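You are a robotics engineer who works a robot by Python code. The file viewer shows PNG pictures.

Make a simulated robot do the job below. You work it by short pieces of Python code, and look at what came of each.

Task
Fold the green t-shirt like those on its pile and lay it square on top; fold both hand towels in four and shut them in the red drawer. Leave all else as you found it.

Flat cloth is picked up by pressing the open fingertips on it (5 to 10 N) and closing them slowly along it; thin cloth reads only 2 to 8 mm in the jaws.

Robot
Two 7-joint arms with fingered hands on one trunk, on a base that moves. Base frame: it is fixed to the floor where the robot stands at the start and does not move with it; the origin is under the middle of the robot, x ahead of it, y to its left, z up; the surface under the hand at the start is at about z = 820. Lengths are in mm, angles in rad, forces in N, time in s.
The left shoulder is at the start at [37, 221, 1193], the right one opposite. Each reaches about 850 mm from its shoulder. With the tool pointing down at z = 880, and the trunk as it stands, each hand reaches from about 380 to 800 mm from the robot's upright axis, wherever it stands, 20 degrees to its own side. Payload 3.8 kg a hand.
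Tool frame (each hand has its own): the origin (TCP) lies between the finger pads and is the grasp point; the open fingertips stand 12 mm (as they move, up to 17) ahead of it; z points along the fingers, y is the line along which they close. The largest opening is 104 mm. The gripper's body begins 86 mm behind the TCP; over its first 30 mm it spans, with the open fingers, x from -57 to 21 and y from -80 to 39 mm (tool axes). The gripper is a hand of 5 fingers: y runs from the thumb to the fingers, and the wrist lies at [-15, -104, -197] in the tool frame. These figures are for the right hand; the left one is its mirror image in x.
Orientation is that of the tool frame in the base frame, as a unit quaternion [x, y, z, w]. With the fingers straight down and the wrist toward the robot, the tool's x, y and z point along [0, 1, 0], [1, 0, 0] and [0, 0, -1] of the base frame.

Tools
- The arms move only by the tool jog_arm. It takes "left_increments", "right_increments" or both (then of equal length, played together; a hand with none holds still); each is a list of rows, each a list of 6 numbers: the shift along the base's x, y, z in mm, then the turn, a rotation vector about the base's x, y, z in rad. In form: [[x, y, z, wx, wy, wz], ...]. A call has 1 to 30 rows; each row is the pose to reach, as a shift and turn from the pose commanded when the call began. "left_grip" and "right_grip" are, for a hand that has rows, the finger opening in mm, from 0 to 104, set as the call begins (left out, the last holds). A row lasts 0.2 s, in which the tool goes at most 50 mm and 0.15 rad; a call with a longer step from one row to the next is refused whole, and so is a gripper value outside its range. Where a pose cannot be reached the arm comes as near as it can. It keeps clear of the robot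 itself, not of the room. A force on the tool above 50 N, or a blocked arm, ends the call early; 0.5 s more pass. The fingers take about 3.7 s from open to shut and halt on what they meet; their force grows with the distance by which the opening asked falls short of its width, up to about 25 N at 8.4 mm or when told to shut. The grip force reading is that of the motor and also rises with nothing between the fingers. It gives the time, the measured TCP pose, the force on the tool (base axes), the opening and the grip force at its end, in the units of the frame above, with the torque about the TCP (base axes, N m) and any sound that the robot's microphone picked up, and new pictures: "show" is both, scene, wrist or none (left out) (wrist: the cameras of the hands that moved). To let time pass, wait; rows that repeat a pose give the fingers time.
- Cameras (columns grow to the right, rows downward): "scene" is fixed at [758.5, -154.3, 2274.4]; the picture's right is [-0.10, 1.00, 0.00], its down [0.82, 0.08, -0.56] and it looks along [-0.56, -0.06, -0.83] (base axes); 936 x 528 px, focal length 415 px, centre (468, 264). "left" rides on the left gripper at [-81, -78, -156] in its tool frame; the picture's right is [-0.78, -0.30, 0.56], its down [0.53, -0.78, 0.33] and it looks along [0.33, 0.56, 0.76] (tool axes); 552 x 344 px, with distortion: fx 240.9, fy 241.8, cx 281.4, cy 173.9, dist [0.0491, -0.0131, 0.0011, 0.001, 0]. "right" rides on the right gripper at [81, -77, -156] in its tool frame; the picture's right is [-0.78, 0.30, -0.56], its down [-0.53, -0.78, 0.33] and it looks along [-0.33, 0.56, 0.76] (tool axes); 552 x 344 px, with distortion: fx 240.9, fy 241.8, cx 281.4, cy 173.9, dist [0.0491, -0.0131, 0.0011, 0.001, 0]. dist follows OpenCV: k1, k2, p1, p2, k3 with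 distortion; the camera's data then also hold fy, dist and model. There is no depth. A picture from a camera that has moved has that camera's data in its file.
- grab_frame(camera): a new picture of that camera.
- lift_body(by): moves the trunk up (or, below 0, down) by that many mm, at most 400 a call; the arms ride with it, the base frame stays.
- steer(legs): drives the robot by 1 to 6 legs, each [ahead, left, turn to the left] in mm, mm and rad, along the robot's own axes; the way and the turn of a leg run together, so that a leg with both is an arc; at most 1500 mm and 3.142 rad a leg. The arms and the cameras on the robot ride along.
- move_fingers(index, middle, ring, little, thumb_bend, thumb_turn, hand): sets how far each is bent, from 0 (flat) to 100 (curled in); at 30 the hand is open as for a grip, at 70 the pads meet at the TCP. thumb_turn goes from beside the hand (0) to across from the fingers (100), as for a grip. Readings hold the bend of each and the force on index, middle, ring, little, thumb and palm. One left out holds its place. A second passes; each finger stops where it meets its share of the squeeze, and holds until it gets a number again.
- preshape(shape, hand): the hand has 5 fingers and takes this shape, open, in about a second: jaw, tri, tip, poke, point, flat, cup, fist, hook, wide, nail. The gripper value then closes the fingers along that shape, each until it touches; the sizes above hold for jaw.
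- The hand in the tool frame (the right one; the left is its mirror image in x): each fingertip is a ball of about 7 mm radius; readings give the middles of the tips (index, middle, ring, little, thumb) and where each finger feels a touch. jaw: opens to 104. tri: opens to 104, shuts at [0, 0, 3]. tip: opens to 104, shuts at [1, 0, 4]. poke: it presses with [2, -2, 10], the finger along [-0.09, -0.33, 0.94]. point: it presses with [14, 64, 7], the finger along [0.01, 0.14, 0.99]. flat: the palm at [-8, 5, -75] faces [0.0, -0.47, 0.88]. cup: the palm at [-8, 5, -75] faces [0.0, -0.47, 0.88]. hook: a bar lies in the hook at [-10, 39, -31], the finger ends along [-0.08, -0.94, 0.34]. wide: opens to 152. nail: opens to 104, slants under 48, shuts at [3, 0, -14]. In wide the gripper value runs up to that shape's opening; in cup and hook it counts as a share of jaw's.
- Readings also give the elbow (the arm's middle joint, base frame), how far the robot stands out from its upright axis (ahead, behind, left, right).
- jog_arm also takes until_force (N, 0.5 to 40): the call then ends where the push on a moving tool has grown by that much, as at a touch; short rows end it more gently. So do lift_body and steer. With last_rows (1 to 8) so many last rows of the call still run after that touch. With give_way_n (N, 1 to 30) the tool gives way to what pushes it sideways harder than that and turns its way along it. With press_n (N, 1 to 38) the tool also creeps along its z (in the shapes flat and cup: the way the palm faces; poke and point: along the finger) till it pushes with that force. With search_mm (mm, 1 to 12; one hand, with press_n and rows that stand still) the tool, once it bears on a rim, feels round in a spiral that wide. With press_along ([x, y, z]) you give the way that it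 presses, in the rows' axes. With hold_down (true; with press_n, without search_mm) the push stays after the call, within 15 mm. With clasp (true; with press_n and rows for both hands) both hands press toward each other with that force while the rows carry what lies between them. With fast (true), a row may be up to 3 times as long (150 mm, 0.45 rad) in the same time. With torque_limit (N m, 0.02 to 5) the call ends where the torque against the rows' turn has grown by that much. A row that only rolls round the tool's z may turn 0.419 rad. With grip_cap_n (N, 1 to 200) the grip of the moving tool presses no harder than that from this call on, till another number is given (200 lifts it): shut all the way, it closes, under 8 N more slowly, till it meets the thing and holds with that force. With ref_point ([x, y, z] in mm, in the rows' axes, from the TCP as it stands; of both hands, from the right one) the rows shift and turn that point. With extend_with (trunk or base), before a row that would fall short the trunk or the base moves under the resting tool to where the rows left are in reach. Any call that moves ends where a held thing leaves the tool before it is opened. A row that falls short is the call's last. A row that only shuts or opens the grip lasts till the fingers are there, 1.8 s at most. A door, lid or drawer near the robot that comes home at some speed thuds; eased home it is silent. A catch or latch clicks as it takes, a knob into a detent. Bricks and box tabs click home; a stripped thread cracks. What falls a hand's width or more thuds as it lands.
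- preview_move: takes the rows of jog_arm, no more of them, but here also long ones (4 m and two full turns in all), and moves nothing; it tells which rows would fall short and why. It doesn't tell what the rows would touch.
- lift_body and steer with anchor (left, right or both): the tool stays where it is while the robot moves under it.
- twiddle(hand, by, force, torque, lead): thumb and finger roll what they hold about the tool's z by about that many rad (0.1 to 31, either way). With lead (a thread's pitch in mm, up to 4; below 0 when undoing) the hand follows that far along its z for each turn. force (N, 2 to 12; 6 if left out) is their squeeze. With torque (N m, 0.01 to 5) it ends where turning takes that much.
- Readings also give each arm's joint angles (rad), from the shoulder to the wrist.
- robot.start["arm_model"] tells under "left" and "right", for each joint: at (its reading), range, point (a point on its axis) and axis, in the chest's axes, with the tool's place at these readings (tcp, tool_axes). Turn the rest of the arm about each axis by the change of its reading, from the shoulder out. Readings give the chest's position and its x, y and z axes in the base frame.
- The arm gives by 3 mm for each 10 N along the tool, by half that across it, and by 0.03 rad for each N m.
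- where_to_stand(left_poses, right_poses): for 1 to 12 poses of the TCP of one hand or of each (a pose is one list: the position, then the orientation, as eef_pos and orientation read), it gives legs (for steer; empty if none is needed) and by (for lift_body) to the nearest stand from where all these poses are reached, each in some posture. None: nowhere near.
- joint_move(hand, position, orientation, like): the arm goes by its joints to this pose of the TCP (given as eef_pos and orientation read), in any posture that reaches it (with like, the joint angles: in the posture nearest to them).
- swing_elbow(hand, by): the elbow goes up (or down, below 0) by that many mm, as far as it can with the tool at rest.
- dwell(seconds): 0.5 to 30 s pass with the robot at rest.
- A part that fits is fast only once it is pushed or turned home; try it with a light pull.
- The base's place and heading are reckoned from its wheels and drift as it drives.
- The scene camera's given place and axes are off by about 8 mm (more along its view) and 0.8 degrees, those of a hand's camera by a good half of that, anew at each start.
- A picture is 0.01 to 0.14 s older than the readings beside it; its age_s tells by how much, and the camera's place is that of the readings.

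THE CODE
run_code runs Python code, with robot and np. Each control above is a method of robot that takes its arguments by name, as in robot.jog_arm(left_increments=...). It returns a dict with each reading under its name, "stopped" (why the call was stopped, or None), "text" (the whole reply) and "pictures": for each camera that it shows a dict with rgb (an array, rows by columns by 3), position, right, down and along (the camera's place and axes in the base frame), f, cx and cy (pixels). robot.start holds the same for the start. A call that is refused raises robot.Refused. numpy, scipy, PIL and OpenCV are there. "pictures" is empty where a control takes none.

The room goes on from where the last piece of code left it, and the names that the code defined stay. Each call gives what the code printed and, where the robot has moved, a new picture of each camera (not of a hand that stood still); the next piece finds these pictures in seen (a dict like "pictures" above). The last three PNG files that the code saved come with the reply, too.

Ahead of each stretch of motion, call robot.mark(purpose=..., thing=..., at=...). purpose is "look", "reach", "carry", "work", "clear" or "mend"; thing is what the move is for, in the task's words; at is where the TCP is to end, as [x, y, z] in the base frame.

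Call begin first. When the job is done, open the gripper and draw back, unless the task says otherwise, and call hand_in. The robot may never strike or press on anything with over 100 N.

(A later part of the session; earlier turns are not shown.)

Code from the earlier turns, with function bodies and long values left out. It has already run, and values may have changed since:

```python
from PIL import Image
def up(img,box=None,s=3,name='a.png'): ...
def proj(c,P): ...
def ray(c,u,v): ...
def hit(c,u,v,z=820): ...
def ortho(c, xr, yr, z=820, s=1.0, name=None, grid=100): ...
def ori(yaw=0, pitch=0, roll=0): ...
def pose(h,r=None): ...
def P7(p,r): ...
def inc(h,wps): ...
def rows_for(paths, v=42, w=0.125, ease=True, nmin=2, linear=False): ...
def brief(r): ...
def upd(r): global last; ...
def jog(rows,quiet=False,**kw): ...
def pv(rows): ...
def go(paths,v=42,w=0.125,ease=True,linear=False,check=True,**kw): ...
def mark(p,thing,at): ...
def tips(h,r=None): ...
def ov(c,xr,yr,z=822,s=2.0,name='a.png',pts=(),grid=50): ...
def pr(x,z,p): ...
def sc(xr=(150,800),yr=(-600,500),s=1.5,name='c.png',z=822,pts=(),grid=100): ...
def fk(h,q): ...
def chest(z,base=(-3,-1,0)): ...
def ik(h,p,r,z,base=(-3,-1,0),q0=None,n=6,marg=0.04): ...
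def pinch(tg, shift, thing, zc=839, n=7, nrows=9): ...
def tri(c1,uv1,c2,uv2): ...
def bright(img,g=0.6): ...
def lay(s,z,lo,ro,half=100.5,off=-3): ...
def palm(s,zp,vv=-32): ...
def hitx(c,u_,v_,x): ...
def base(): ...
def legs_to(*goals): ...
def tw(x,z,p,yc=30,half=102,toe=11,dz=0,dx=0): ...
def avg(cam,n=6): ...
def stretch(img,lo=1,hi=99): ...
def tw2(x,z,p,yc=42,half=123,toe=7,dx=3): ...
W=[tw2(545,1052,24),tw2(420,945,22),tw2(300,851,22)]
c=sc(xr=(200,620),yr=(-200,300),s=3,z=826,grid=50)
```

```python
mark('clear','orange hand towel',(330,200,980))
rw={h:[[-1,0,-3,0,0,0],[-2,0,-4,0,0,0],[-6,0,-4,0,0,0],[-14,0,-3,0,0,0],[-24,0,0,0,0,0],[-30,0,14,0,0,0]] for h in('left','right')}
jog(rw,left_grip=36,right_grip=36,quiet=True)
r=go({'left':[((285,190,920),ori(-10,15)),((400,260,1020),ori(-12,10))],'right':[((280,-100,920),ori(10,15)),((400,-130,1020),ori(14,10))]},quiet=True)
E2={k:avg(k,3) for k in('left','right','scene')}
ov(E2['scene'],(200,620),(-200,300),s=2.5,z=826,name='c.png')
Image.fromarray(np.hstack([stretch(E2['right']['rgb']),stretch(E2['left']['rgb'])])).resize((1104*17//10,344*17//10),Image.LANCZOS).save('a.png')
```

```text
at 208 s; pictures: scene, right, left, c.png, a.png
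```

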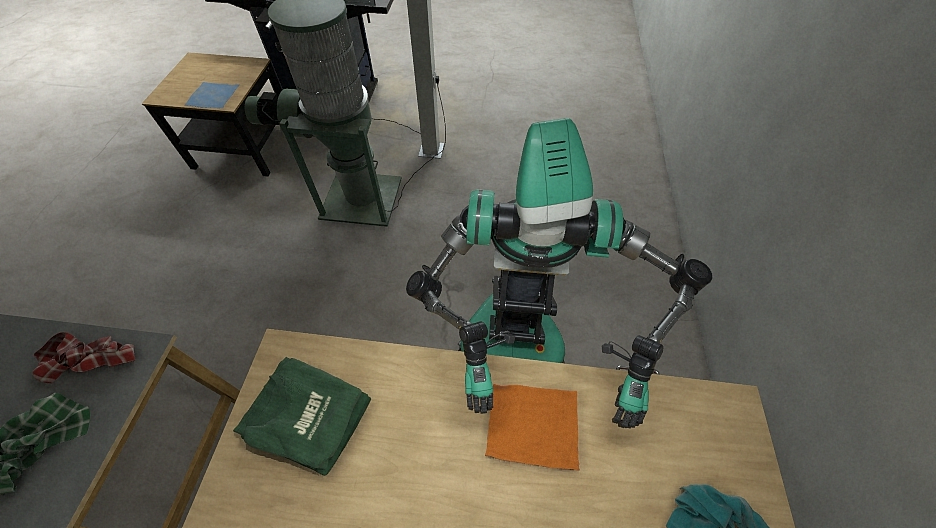

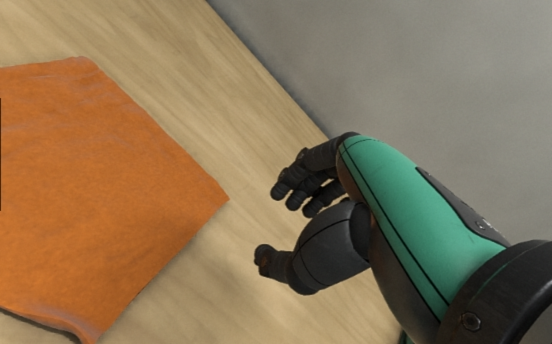

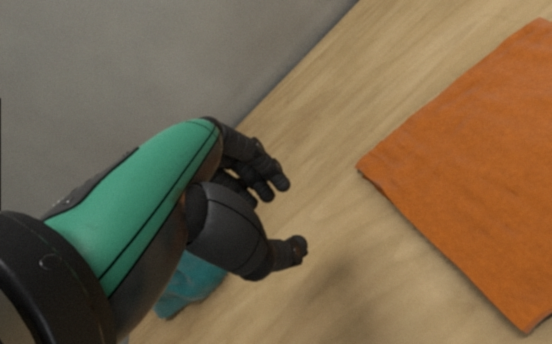

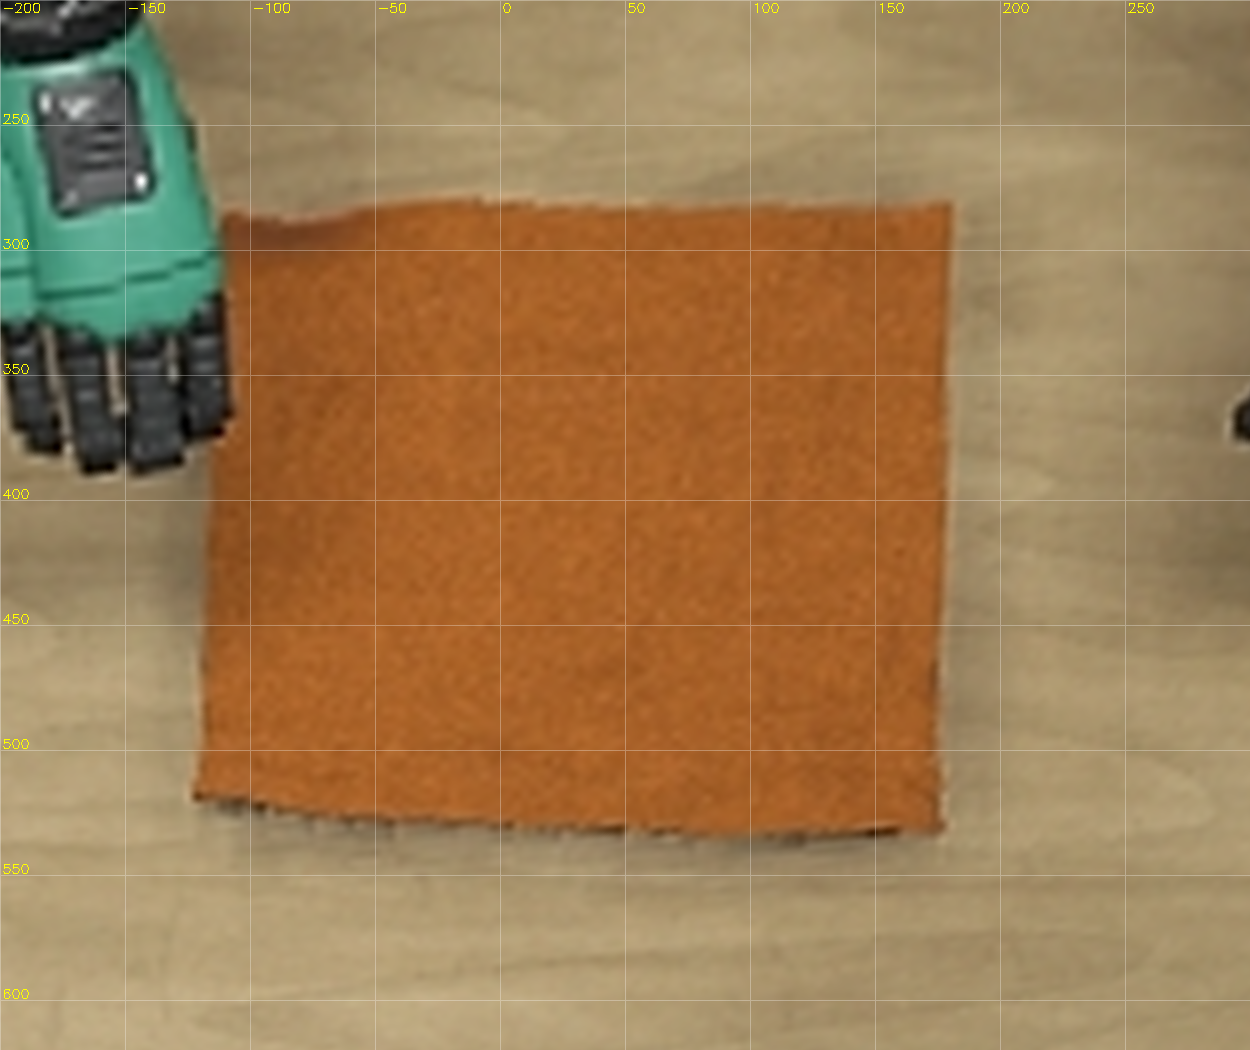

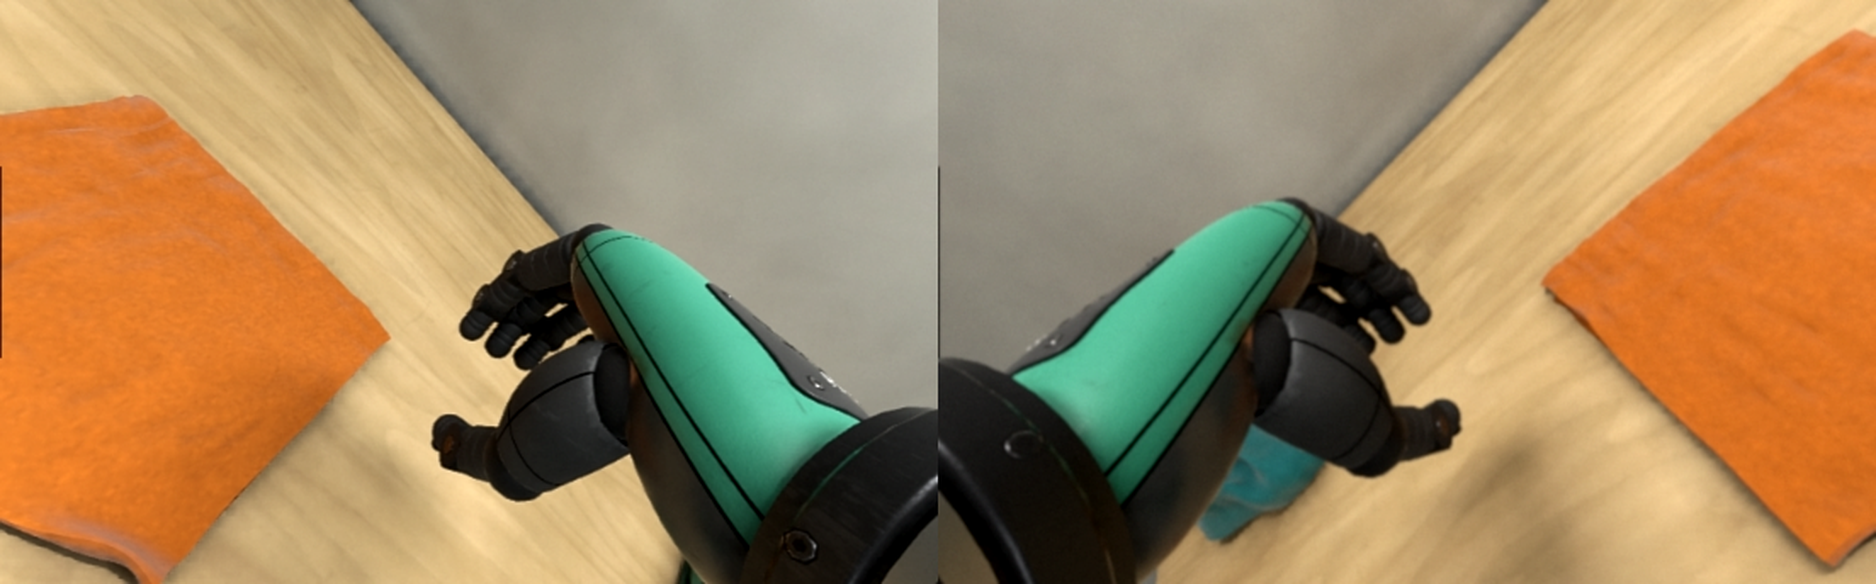

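```python
mark('reach','teal hand towel',(620,400,960))
r=upd(robot.steer(legs=legs_to((-62,450,0.03)))); brief(r)
F0={k:avg(k,3) for k in('left','right')}
r=go({'left':[((620,740,975),ori(-12,0))],'right':[((625,405,965),ori(22,0))]})
F1={k:avg(k,4) for k in('left','right','scene')}
a=ov(F1['right'],(500,800),(390,790),s=2.3,name=None,z=835); b=ov(F1['left'],(500,800),(390,790),s=2.3,name=None,z=835)
Image.fromarray(bright(np.hstack([a,b]),0.65)).save('a.png')
up(bright(F1['right']['rgb'],0.65),(0,0,330,344),4,'b.png'); up(bright(F1['left']['rgb'],0.65),(222,0,552,344),4,'c.png')
```

```text
t=211.0 stopped=None base=[-60.2, 472.6, 0.03] chest=[-64.9, 472.5, 1199.7]
 left: p=[509.2, 740.3, 1021.1] q=[0.763, 0.64, 0.058, 0.066] F=[0.0, -0.3, 0.0] w=36.3 gf=0.1 ff=[0.0, 0.0, 0.0, 0.1, 0.0, 0.0] j=[1.321, 1.148, -1.169, 1.869, 1.044, -0.977, 0.585] el=[100.9, 956.0, 1159.1]
 right: p=[523.3, 350.5, 1019.3] q=[0.599, 0.796, 0.068, 0.056] F=[0.0, -0.1, 0.0] w=37.7 gf=0.1 ff=[0.0, 0.0, 0.0, 0.0, 0.0, 0.1] j=[0.887, 0.614, -0.6, 1.873, 0.63, -1.386, 0.464] el=[181.3, 105.0, 1040.0]
t=213.0 stopped=None base=[-60.0, 473.0, 0.03] chest=[-64.1, 474.4, 1199.5]
 left: p=[620.2, 741.1, 974.1] q=[0.777, 0.63, 0.0, 0.002] F=[-0.2, -0.2, -0.1] w=36.3 gf=0.1 ff=[0.0, 0.0, 0.0, 0.0, 0.1, 0.0] j=[1.405, 0.674, -1.187, 1.112, 1.19, -1.035, 0.169] el=[203.8, 864.1, 1145.1]
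 right: p=[626.1, 406.3, 965.4] q=[0.56, 0.829, -0.001, 0.002] F=[0.2, -0.4, 0.0] w=37.7 gf=0.0 ff=[0.0, 0.0, 0.0, 0.1, 0.1, 0.0] j=[1.18, 0.246, -0.731, 1.084, 0.689, -1.243, 0.148] el=[248.9, 210.0, 1081.9]
 >> left joints allow a turn about the tool's z of: [0.698, -1.571]
 >> right joints allow a turn about the tool's z of: [1.396, -0.698]
at 213 s; pictures: scene, right, left, a.png, b.png, c.png
```

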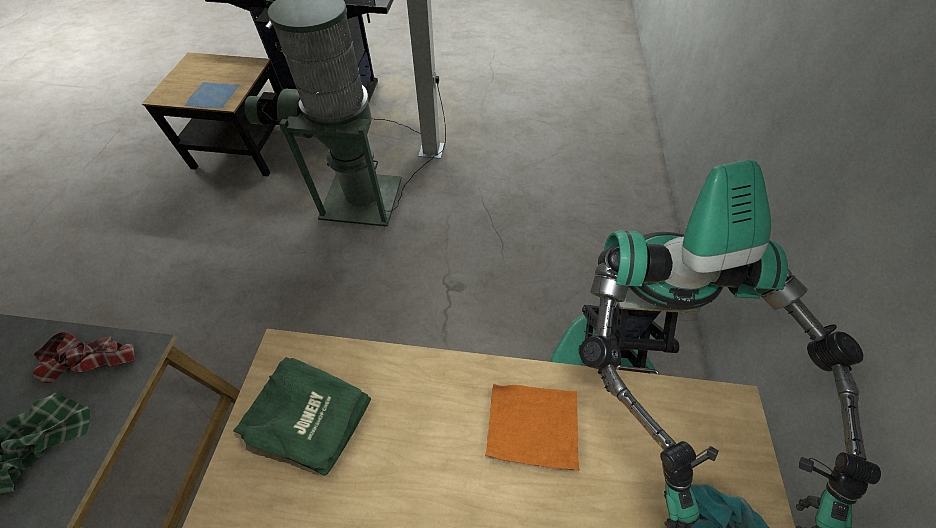

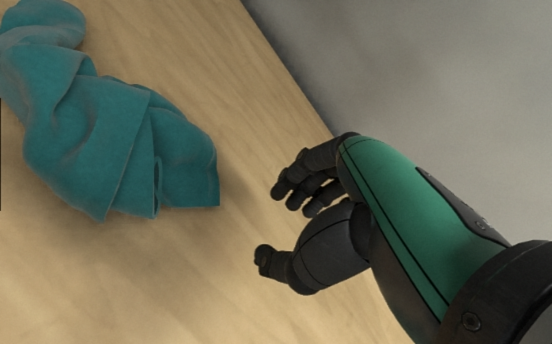

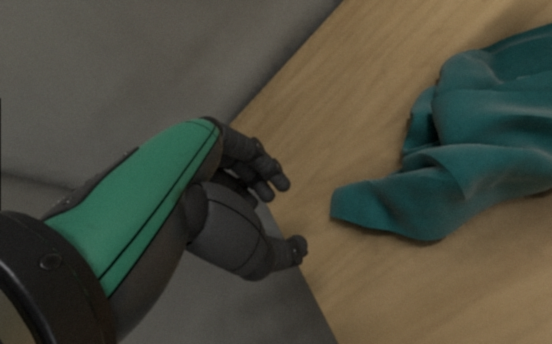

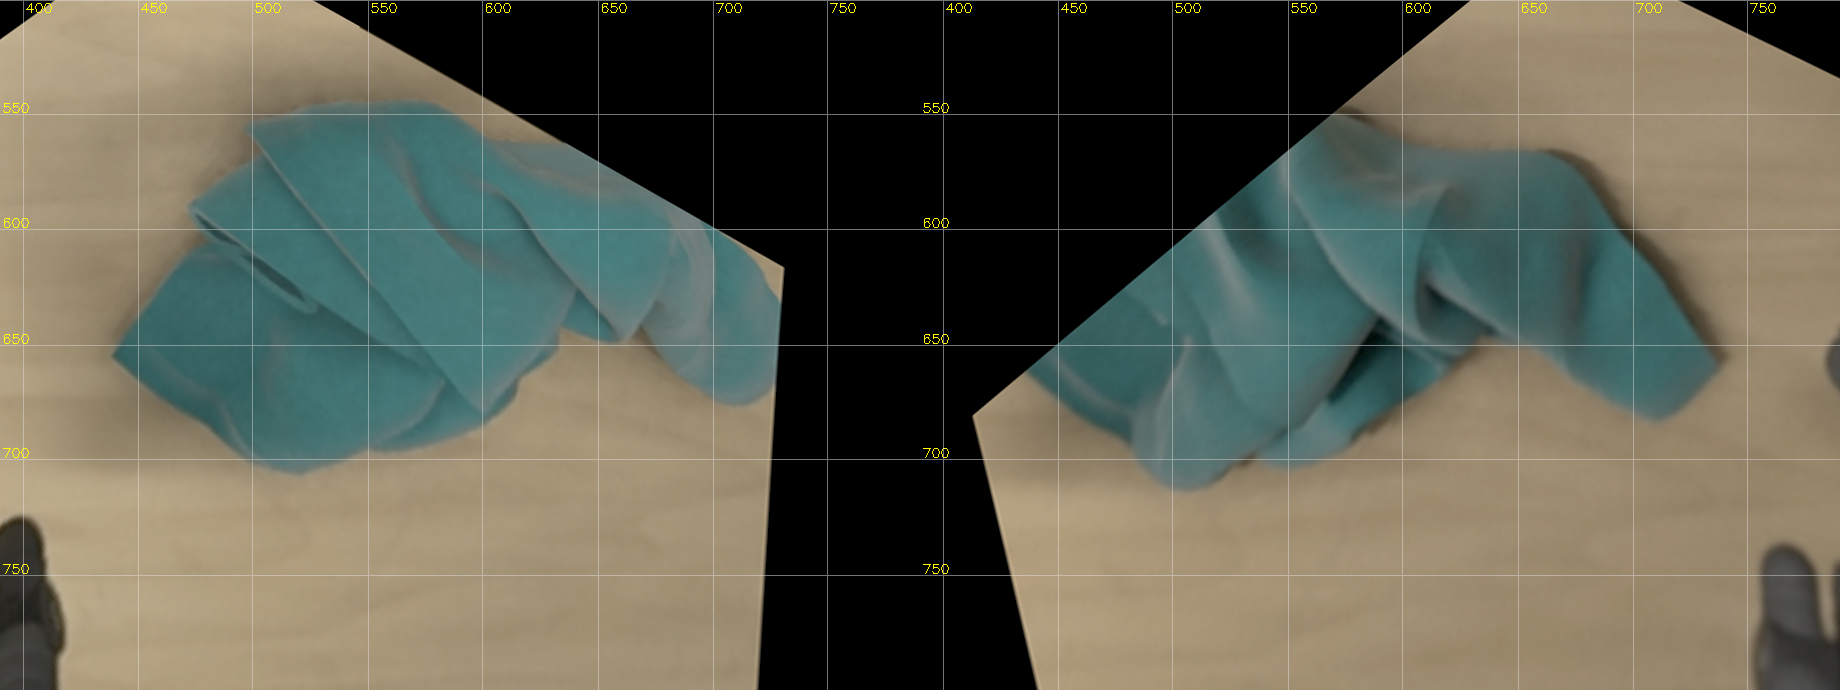

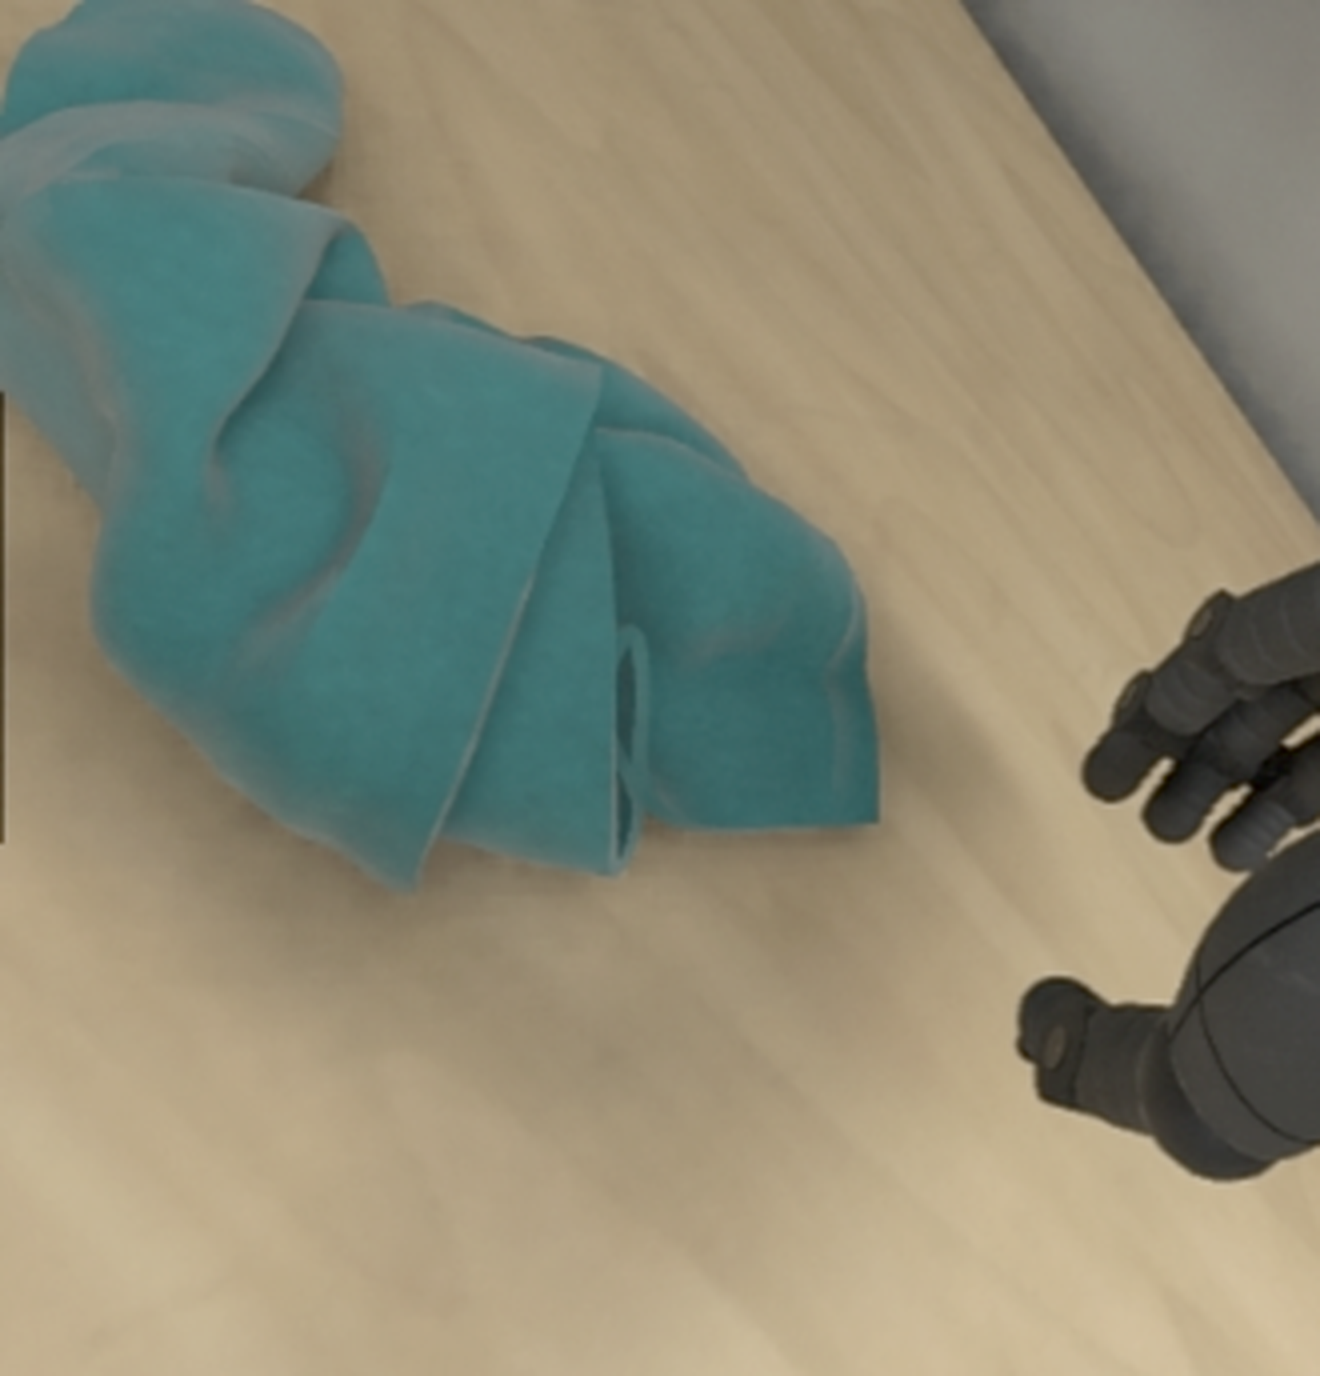

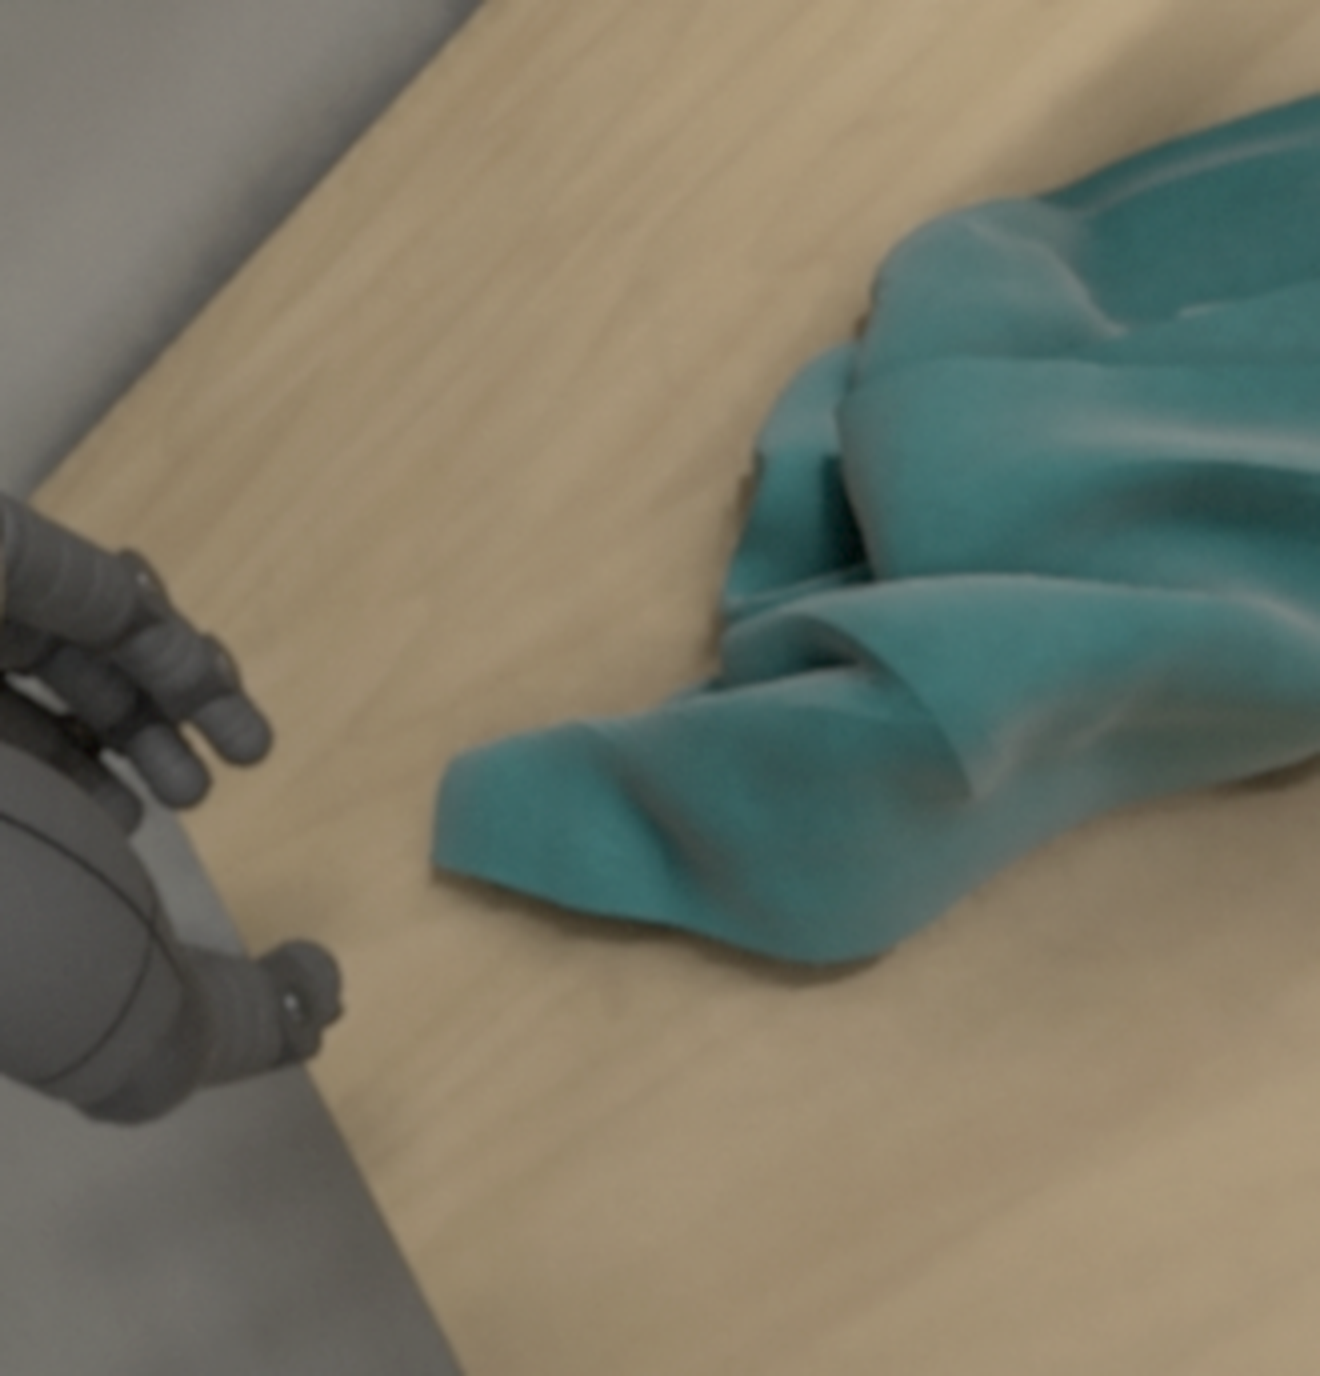

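```python
mark('reach','teal hand towel',(652,462,872))
r=go({'right':[((651,462,874),ori(12,0))]},right_grip=28,show='wrist')
P=r['pictures']
b=ov(P['right'],(570,750),(390,570),s=5,pts=tips('right'),name=None,z=826,grid=20)
Image.fromarray(bright(b,0.7)).save('a.png')
```

```text
t=214.3 stopped=None base=[-60.1, 473.0, 0.03] chest=[-64.1, 474.5, 1199.5]
 left: p=[620.2, 741.3, 974.2] q=[0.777, 0.63, 0.0, 0.002] F=[-0.2, -0.2, 0.1] w=36.3 gf=0.1 ff=[0.0, 0.1, 0.1, 0.0, 0.0, 0.0] j=[1.405, 0.674, -1.187, 1.112, 1.19, -1.035, 0.169] el=[203.8, 864.1, 1145.1]
 right: p=[650.8, 462.5, 873.5] q=[0.629, 0.777, 0.001, -0.003] F=[0.2, -0.3, 0.2] w=25.9 gf=0.0 ff=[0.1, 0.0, 0.0, 0.1, 0.0, 0.1] j=[1.208, -0.016, -0.799, 0.635, 0.499, -0.974, 0.335] el=[252.0, 289.0, 1087.0]
 >> right joints allow a turn about the tool's z of: [0.524, -0.349]
at 214 s; pictures: scene, right, a.png
```

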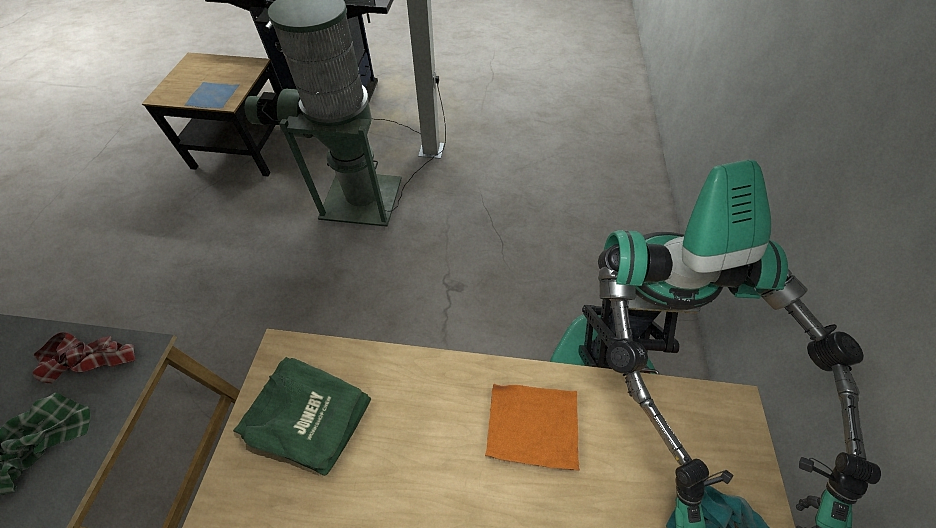

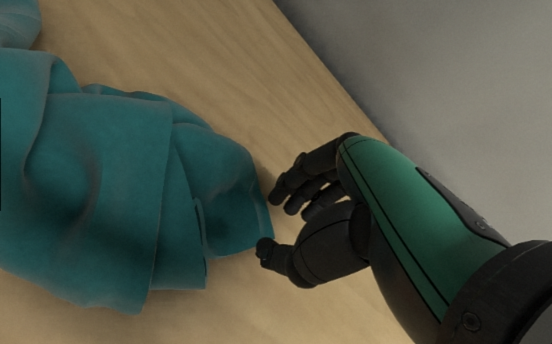

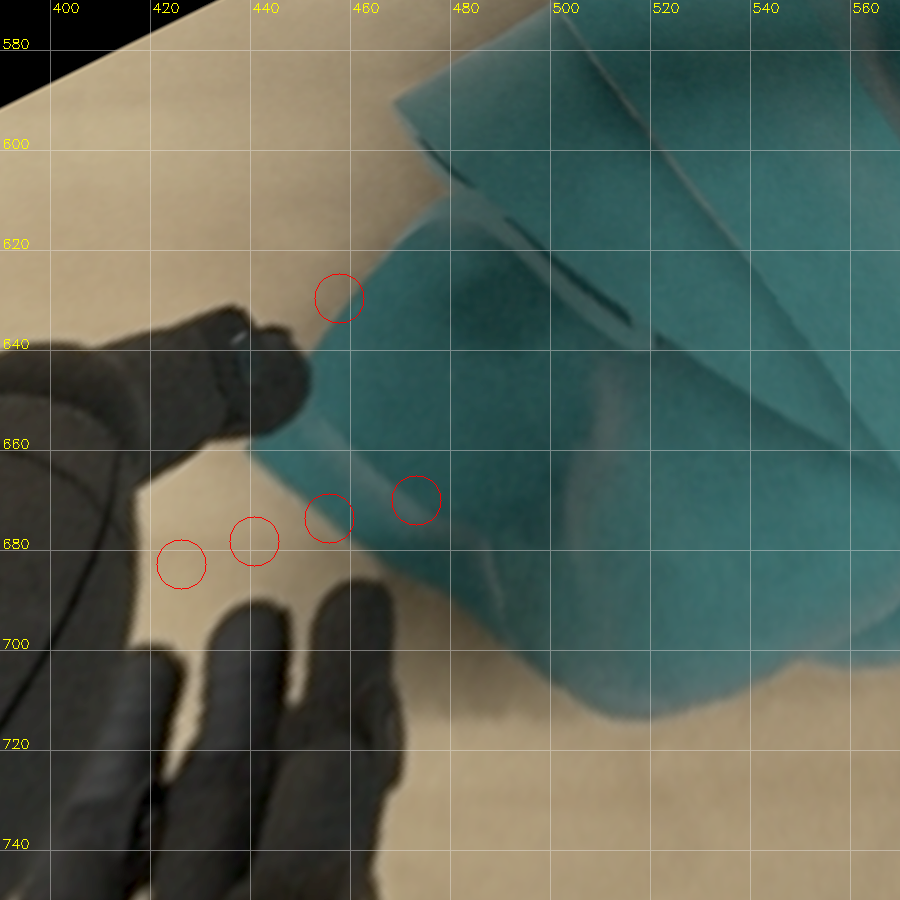

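```python
print(pose('left'),pose('right'),base())
```

```text
(array([620.2, 741.3, 974.2]), Rotation.from_matrix(array([[ 0.20670216,  0.97840067,  0.00251841],
                            [ 0.97840067, -0.20669416, -0.00310603],
                            [-0.00251841,  0.00310603, -0.99999201]]))) (array([650.8, 462.5, 873.5]), Rotation.from_matrix(array([[-0.20820909,  0.97807841, -0.00340611],
                            [ 0.9780664 ,  0.2082251 ,  0.00533131],
                            [ 0.00592367, -0.00222138, -0.99997999]]))) [-6.01e+01  4.73e+02  3.00e-02]
at 214 s; pictures: none, as the robot has not moved
```

```python
cr=avg('right',4); cl=avg('left',4); cs=avg('scene',4)
Image.fromarray(np.hstack([cl['rgb'],cr['rgb']])).resize((1656,516),Image.LANCZOS).save('a.png')
print(tips('right'))
ov(cr,(540,760),(380,700),z=826,s=3.5,name='b.png',pts=[t[:2] for t in tips('right')],grid=20)
up(cs['rgb'],None,1.6,'c.png')
```

```text
[[670.14643599 473.39253497 869.1920891 ]
 [673.67810362 455.84296824 869.18649763]
 [678.31046209 440.85318978 873.49089035]
 [682.96002602 426.33648102 884.69788469]
 [629.68444956 457.919992   870.64744742]]
at 214 s; pictures: a.png, b.png, c.png
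```

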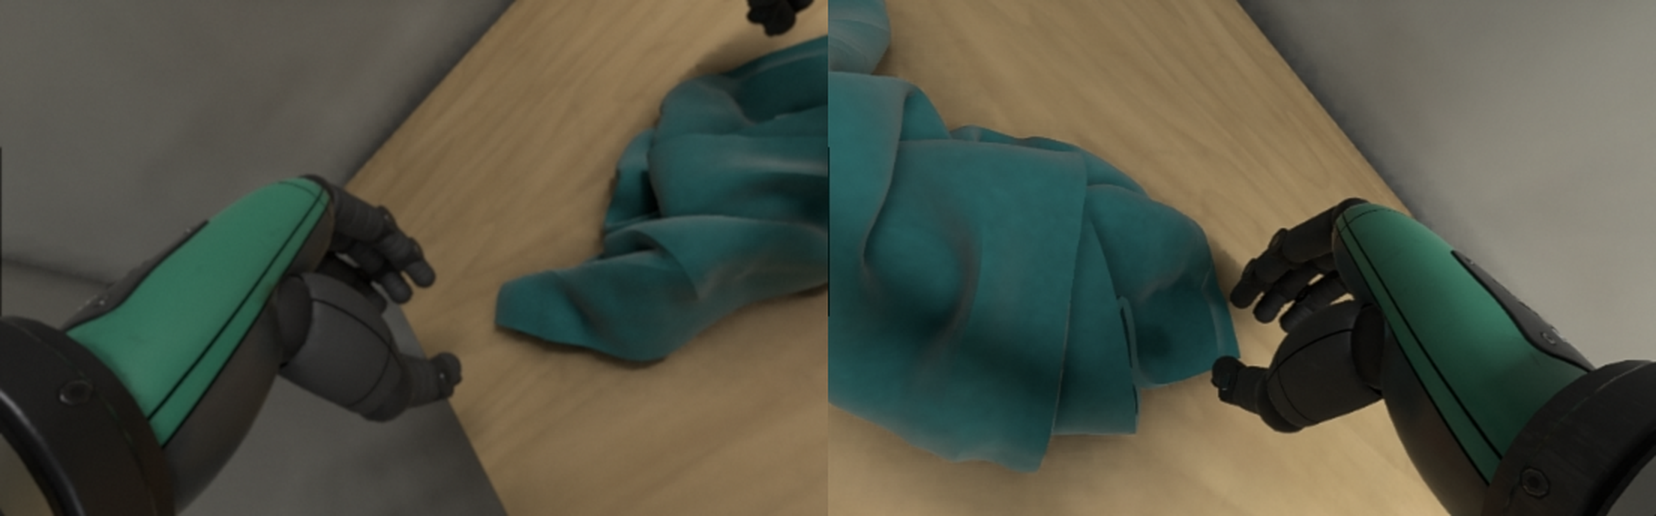

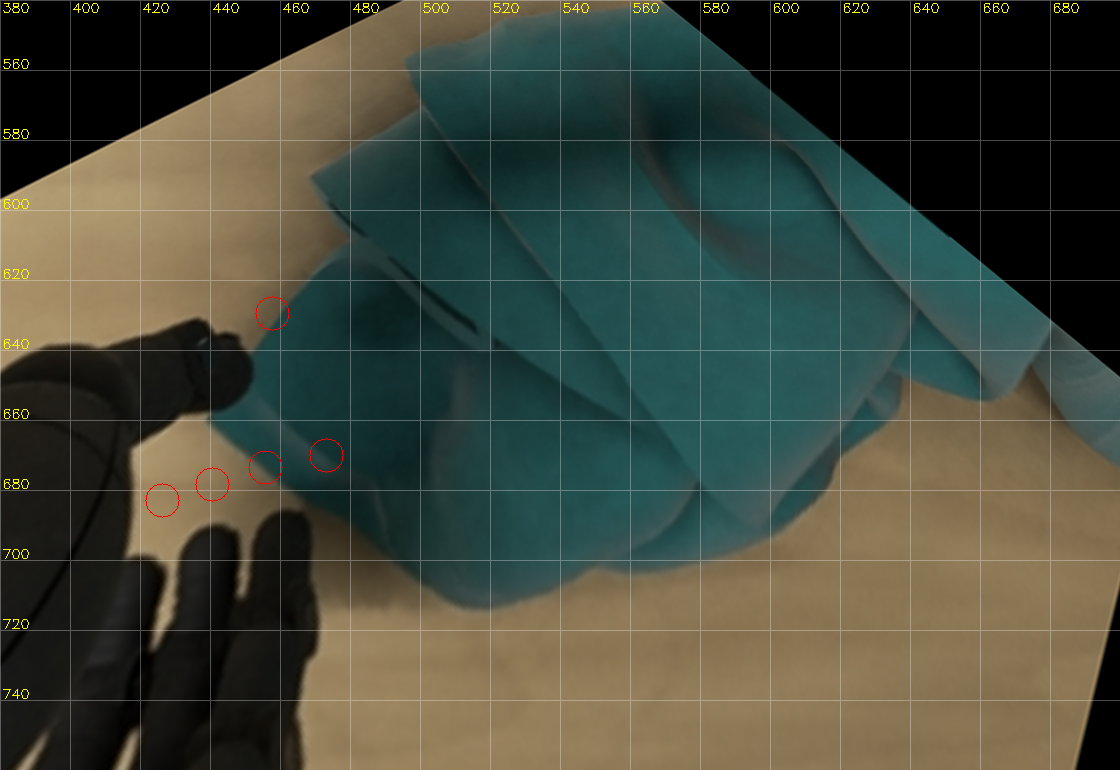

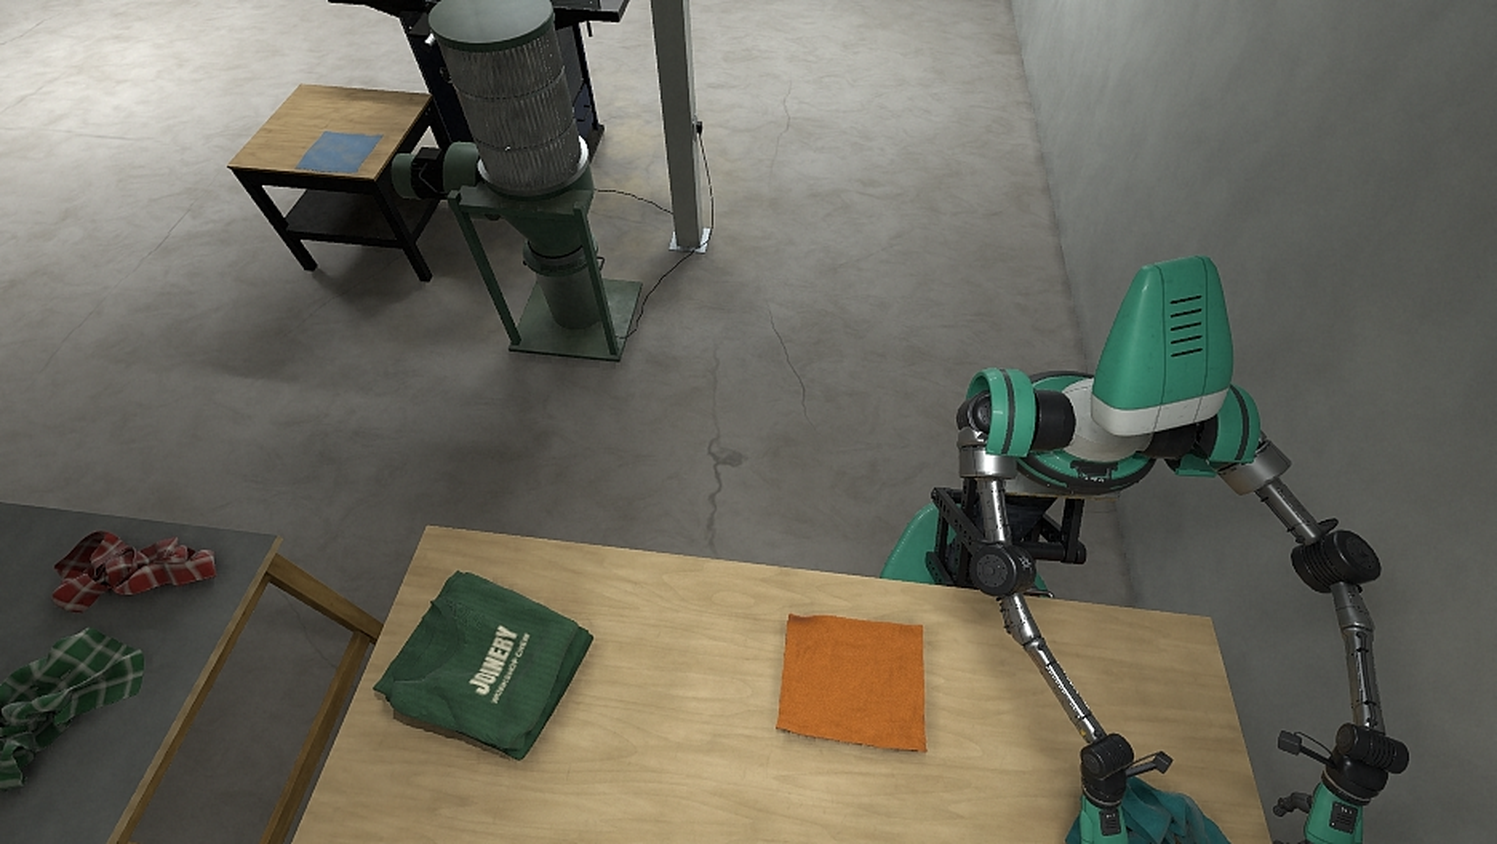

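```python
r=pinch({'right':((653,467),ori(12))},{'right':(0,0)},'teal hand towel')
cr=avg('right',3); up(cr['rgb'],None,2.5,'a.png')
```

```text
right touch [653.2, 467.0, 832.2] [0.2, -0.2, 5.5]
t=221.3 stopped=None base=[-60.1, 473.0, 0.03] chest=[-65.2, 474.6, 1199.6]
 left: p=[619.5, 741.3, 974.6] q=[0.777, 0.63, 0.0, 0.002] F=[0.0, -0.2, 0.0] w=36.3 gf=0.1 ff=[0.0, 0.0, 0.1, 0.0, 0.0, 0.0] j=[1.405, 0.674, -1.187, 1.112, 1.19, -1.035, 0.169] el=[203.8, 864.1, 1145.1]
 right: p=[653.7, 467.4, 831.8] q=[0.629, 0.778, 0.001, 0.003] F=[0.0, 0.1, 6.7] w=0.0 gf=24.9 ff=[0.0, 0.0, 0.0, 0.0, 0.0, 0.0] j=[1.272, -0.133, -0.888, 0.307, 0.599, -0.766, 0.278] el=[251.9, 324.0, 1105.0]
 >> right joints allow a turn about the tool's z of: [0.175, 0.0]
at 221 s; pictures: scene, right, a.png
```

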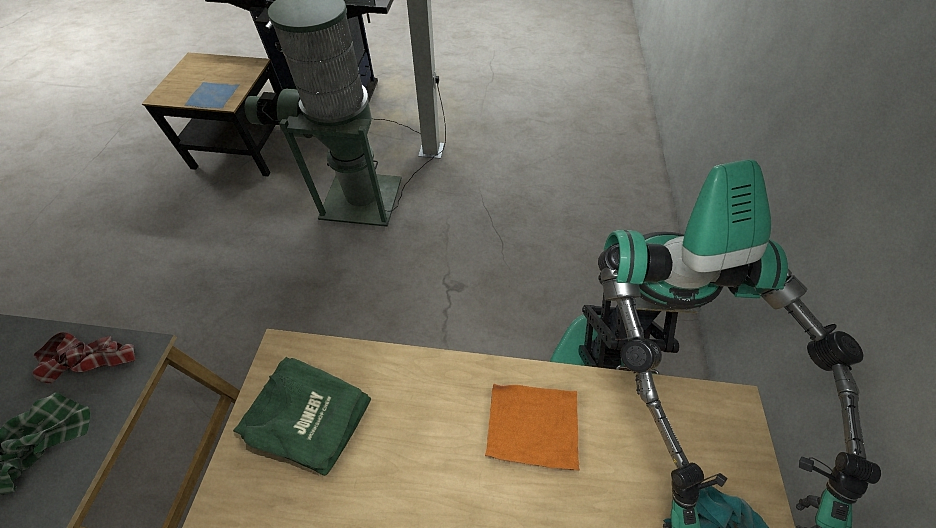

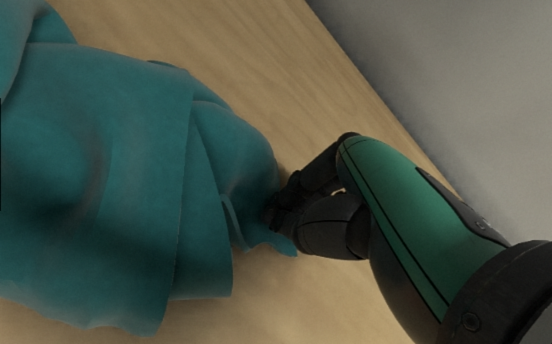

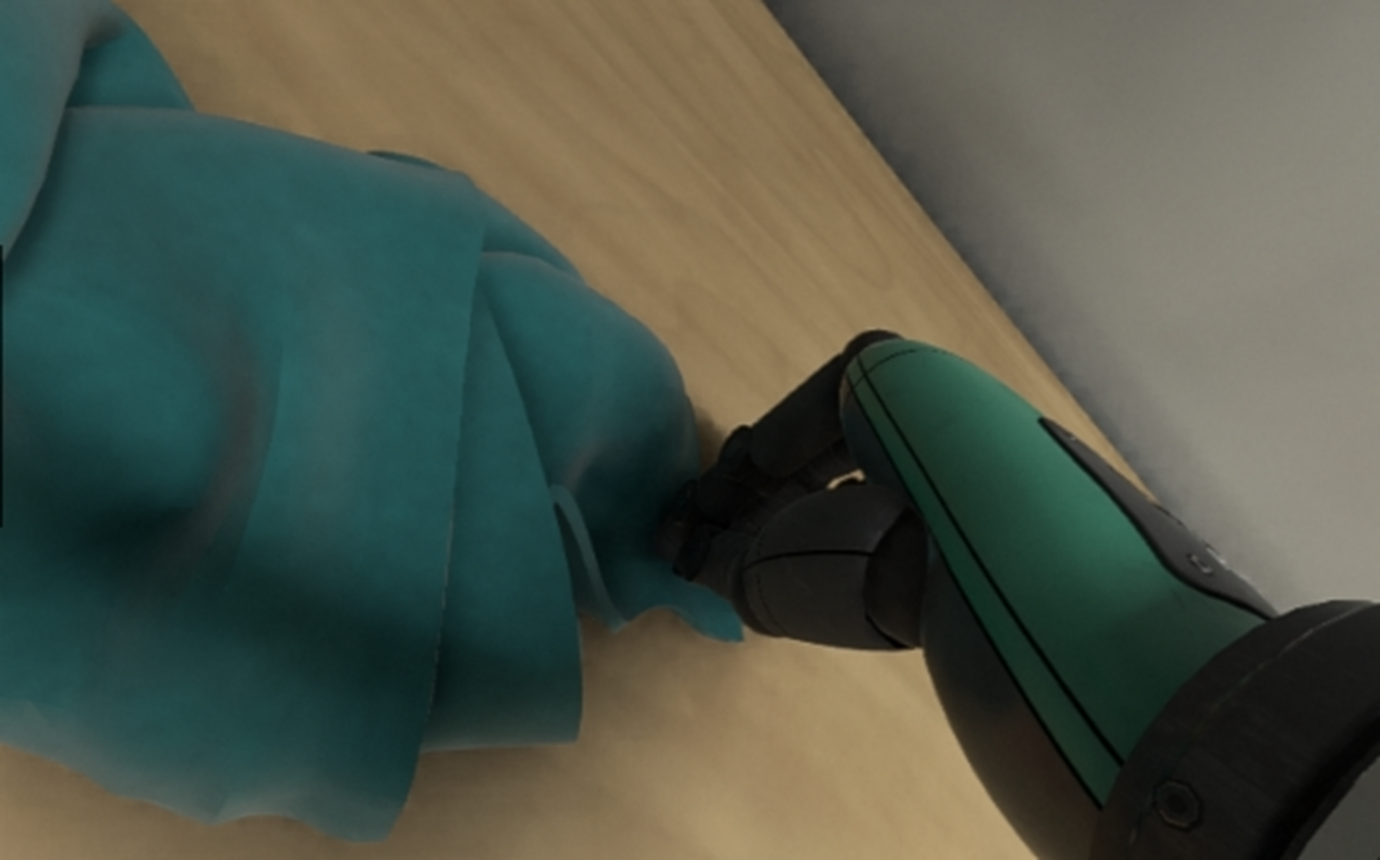

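```python
mark('carry','teal hand towel',(470,440,1400))
r=go({'right':[((640,470,880),ori(12,3)),((590,480,1010),ori(12,14))]},v=40)
cr=avg('right',2); cl=avg('left',2)
Image.fromarray(np.hstack([cl['rgb'],cr['rgb']])).resize((1656,516),Image.LANCZOS).save('a.png')
```

```text
t=223.3 stopped=None base=[-60.0, 473.0, 0.03] chest=[-64.1, 474.4, 1199.5]
 left: p=[620.4, 741.1, 973.9] q=[0.777, 0.63, 0.0, 0.002] F=[0.0, -0.1, -0.1] w=36.3 gf=0.0 ff=[0.0, 0.1, 0.0, 0.0, 0.0, 0.0] j=[1.407, 0.674, -1.187, 1.112, 1.19, -1.035, 0.169] el=[203.8, 864.1, 1145.1]
 right: p=[589.2, 478.3, 1006.1] q=[0.627, 0.77, 0.092, 0.076] F=[0.2, -0.2, 0.0] w=0.0 gf=3.2 ff=[0.1, 0.0, 0.0, 0.0, 0.0, 0.0] j=[1.152, 0.307, -0.935, 1.48, 0.428, -1.253, 0.719] el=[241.8, 196.7, 1072.1]
 >> right joints allow a turn about the tool's z of: [1.571, -1.571]
at 223 s; pictures: scene, right, a.png
```

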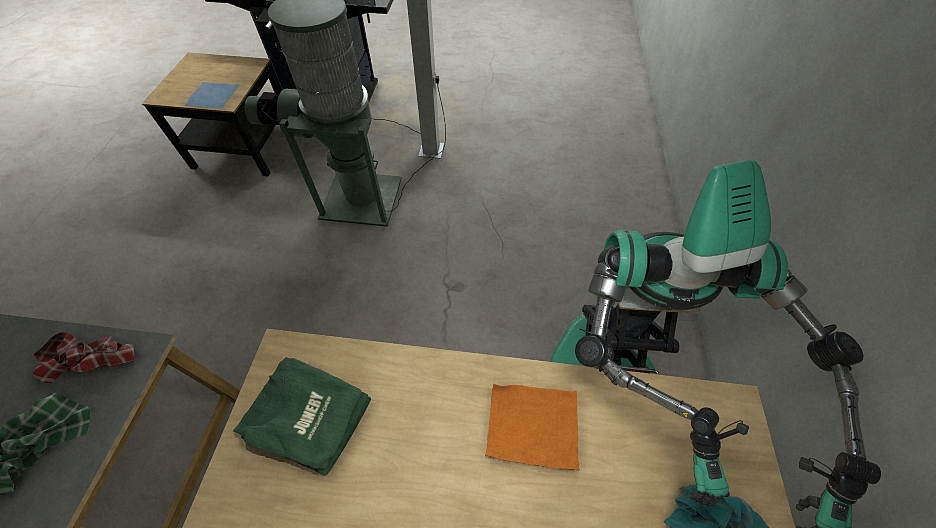

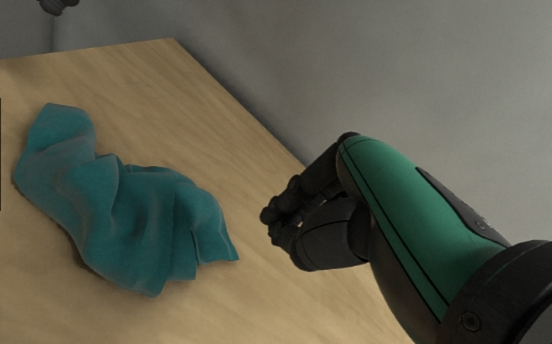

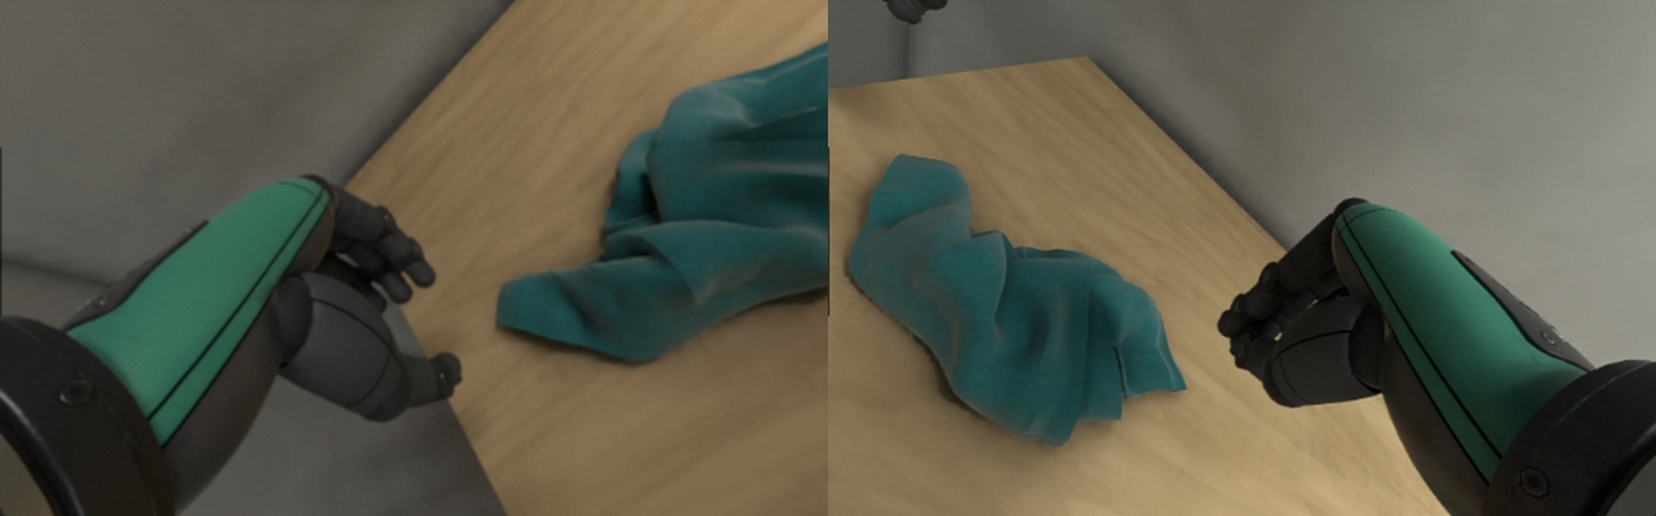

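```python
cr2=avg('right',6)
ov(cr2,(520,760),(380,780),z=826,s=3,name='b.png',grid=20)
up(cr2['rgb'],(0,80,280,320),5,'a.png')
print(tips('right'))
import inspect
```

```text
[[ 589.77159984  485.76589667 1003.50507024]
 [ 597.88610034  466.71131196 1001.96309653]
 [ 597.54157852  452.65627106 1005.32719079]
 [ 599.84564152  437.22614657 1019.03749901]
 [ 585.89019114  475.57066669 1004.35474787]]
at 223 s; pictures: b.png, a.png
```

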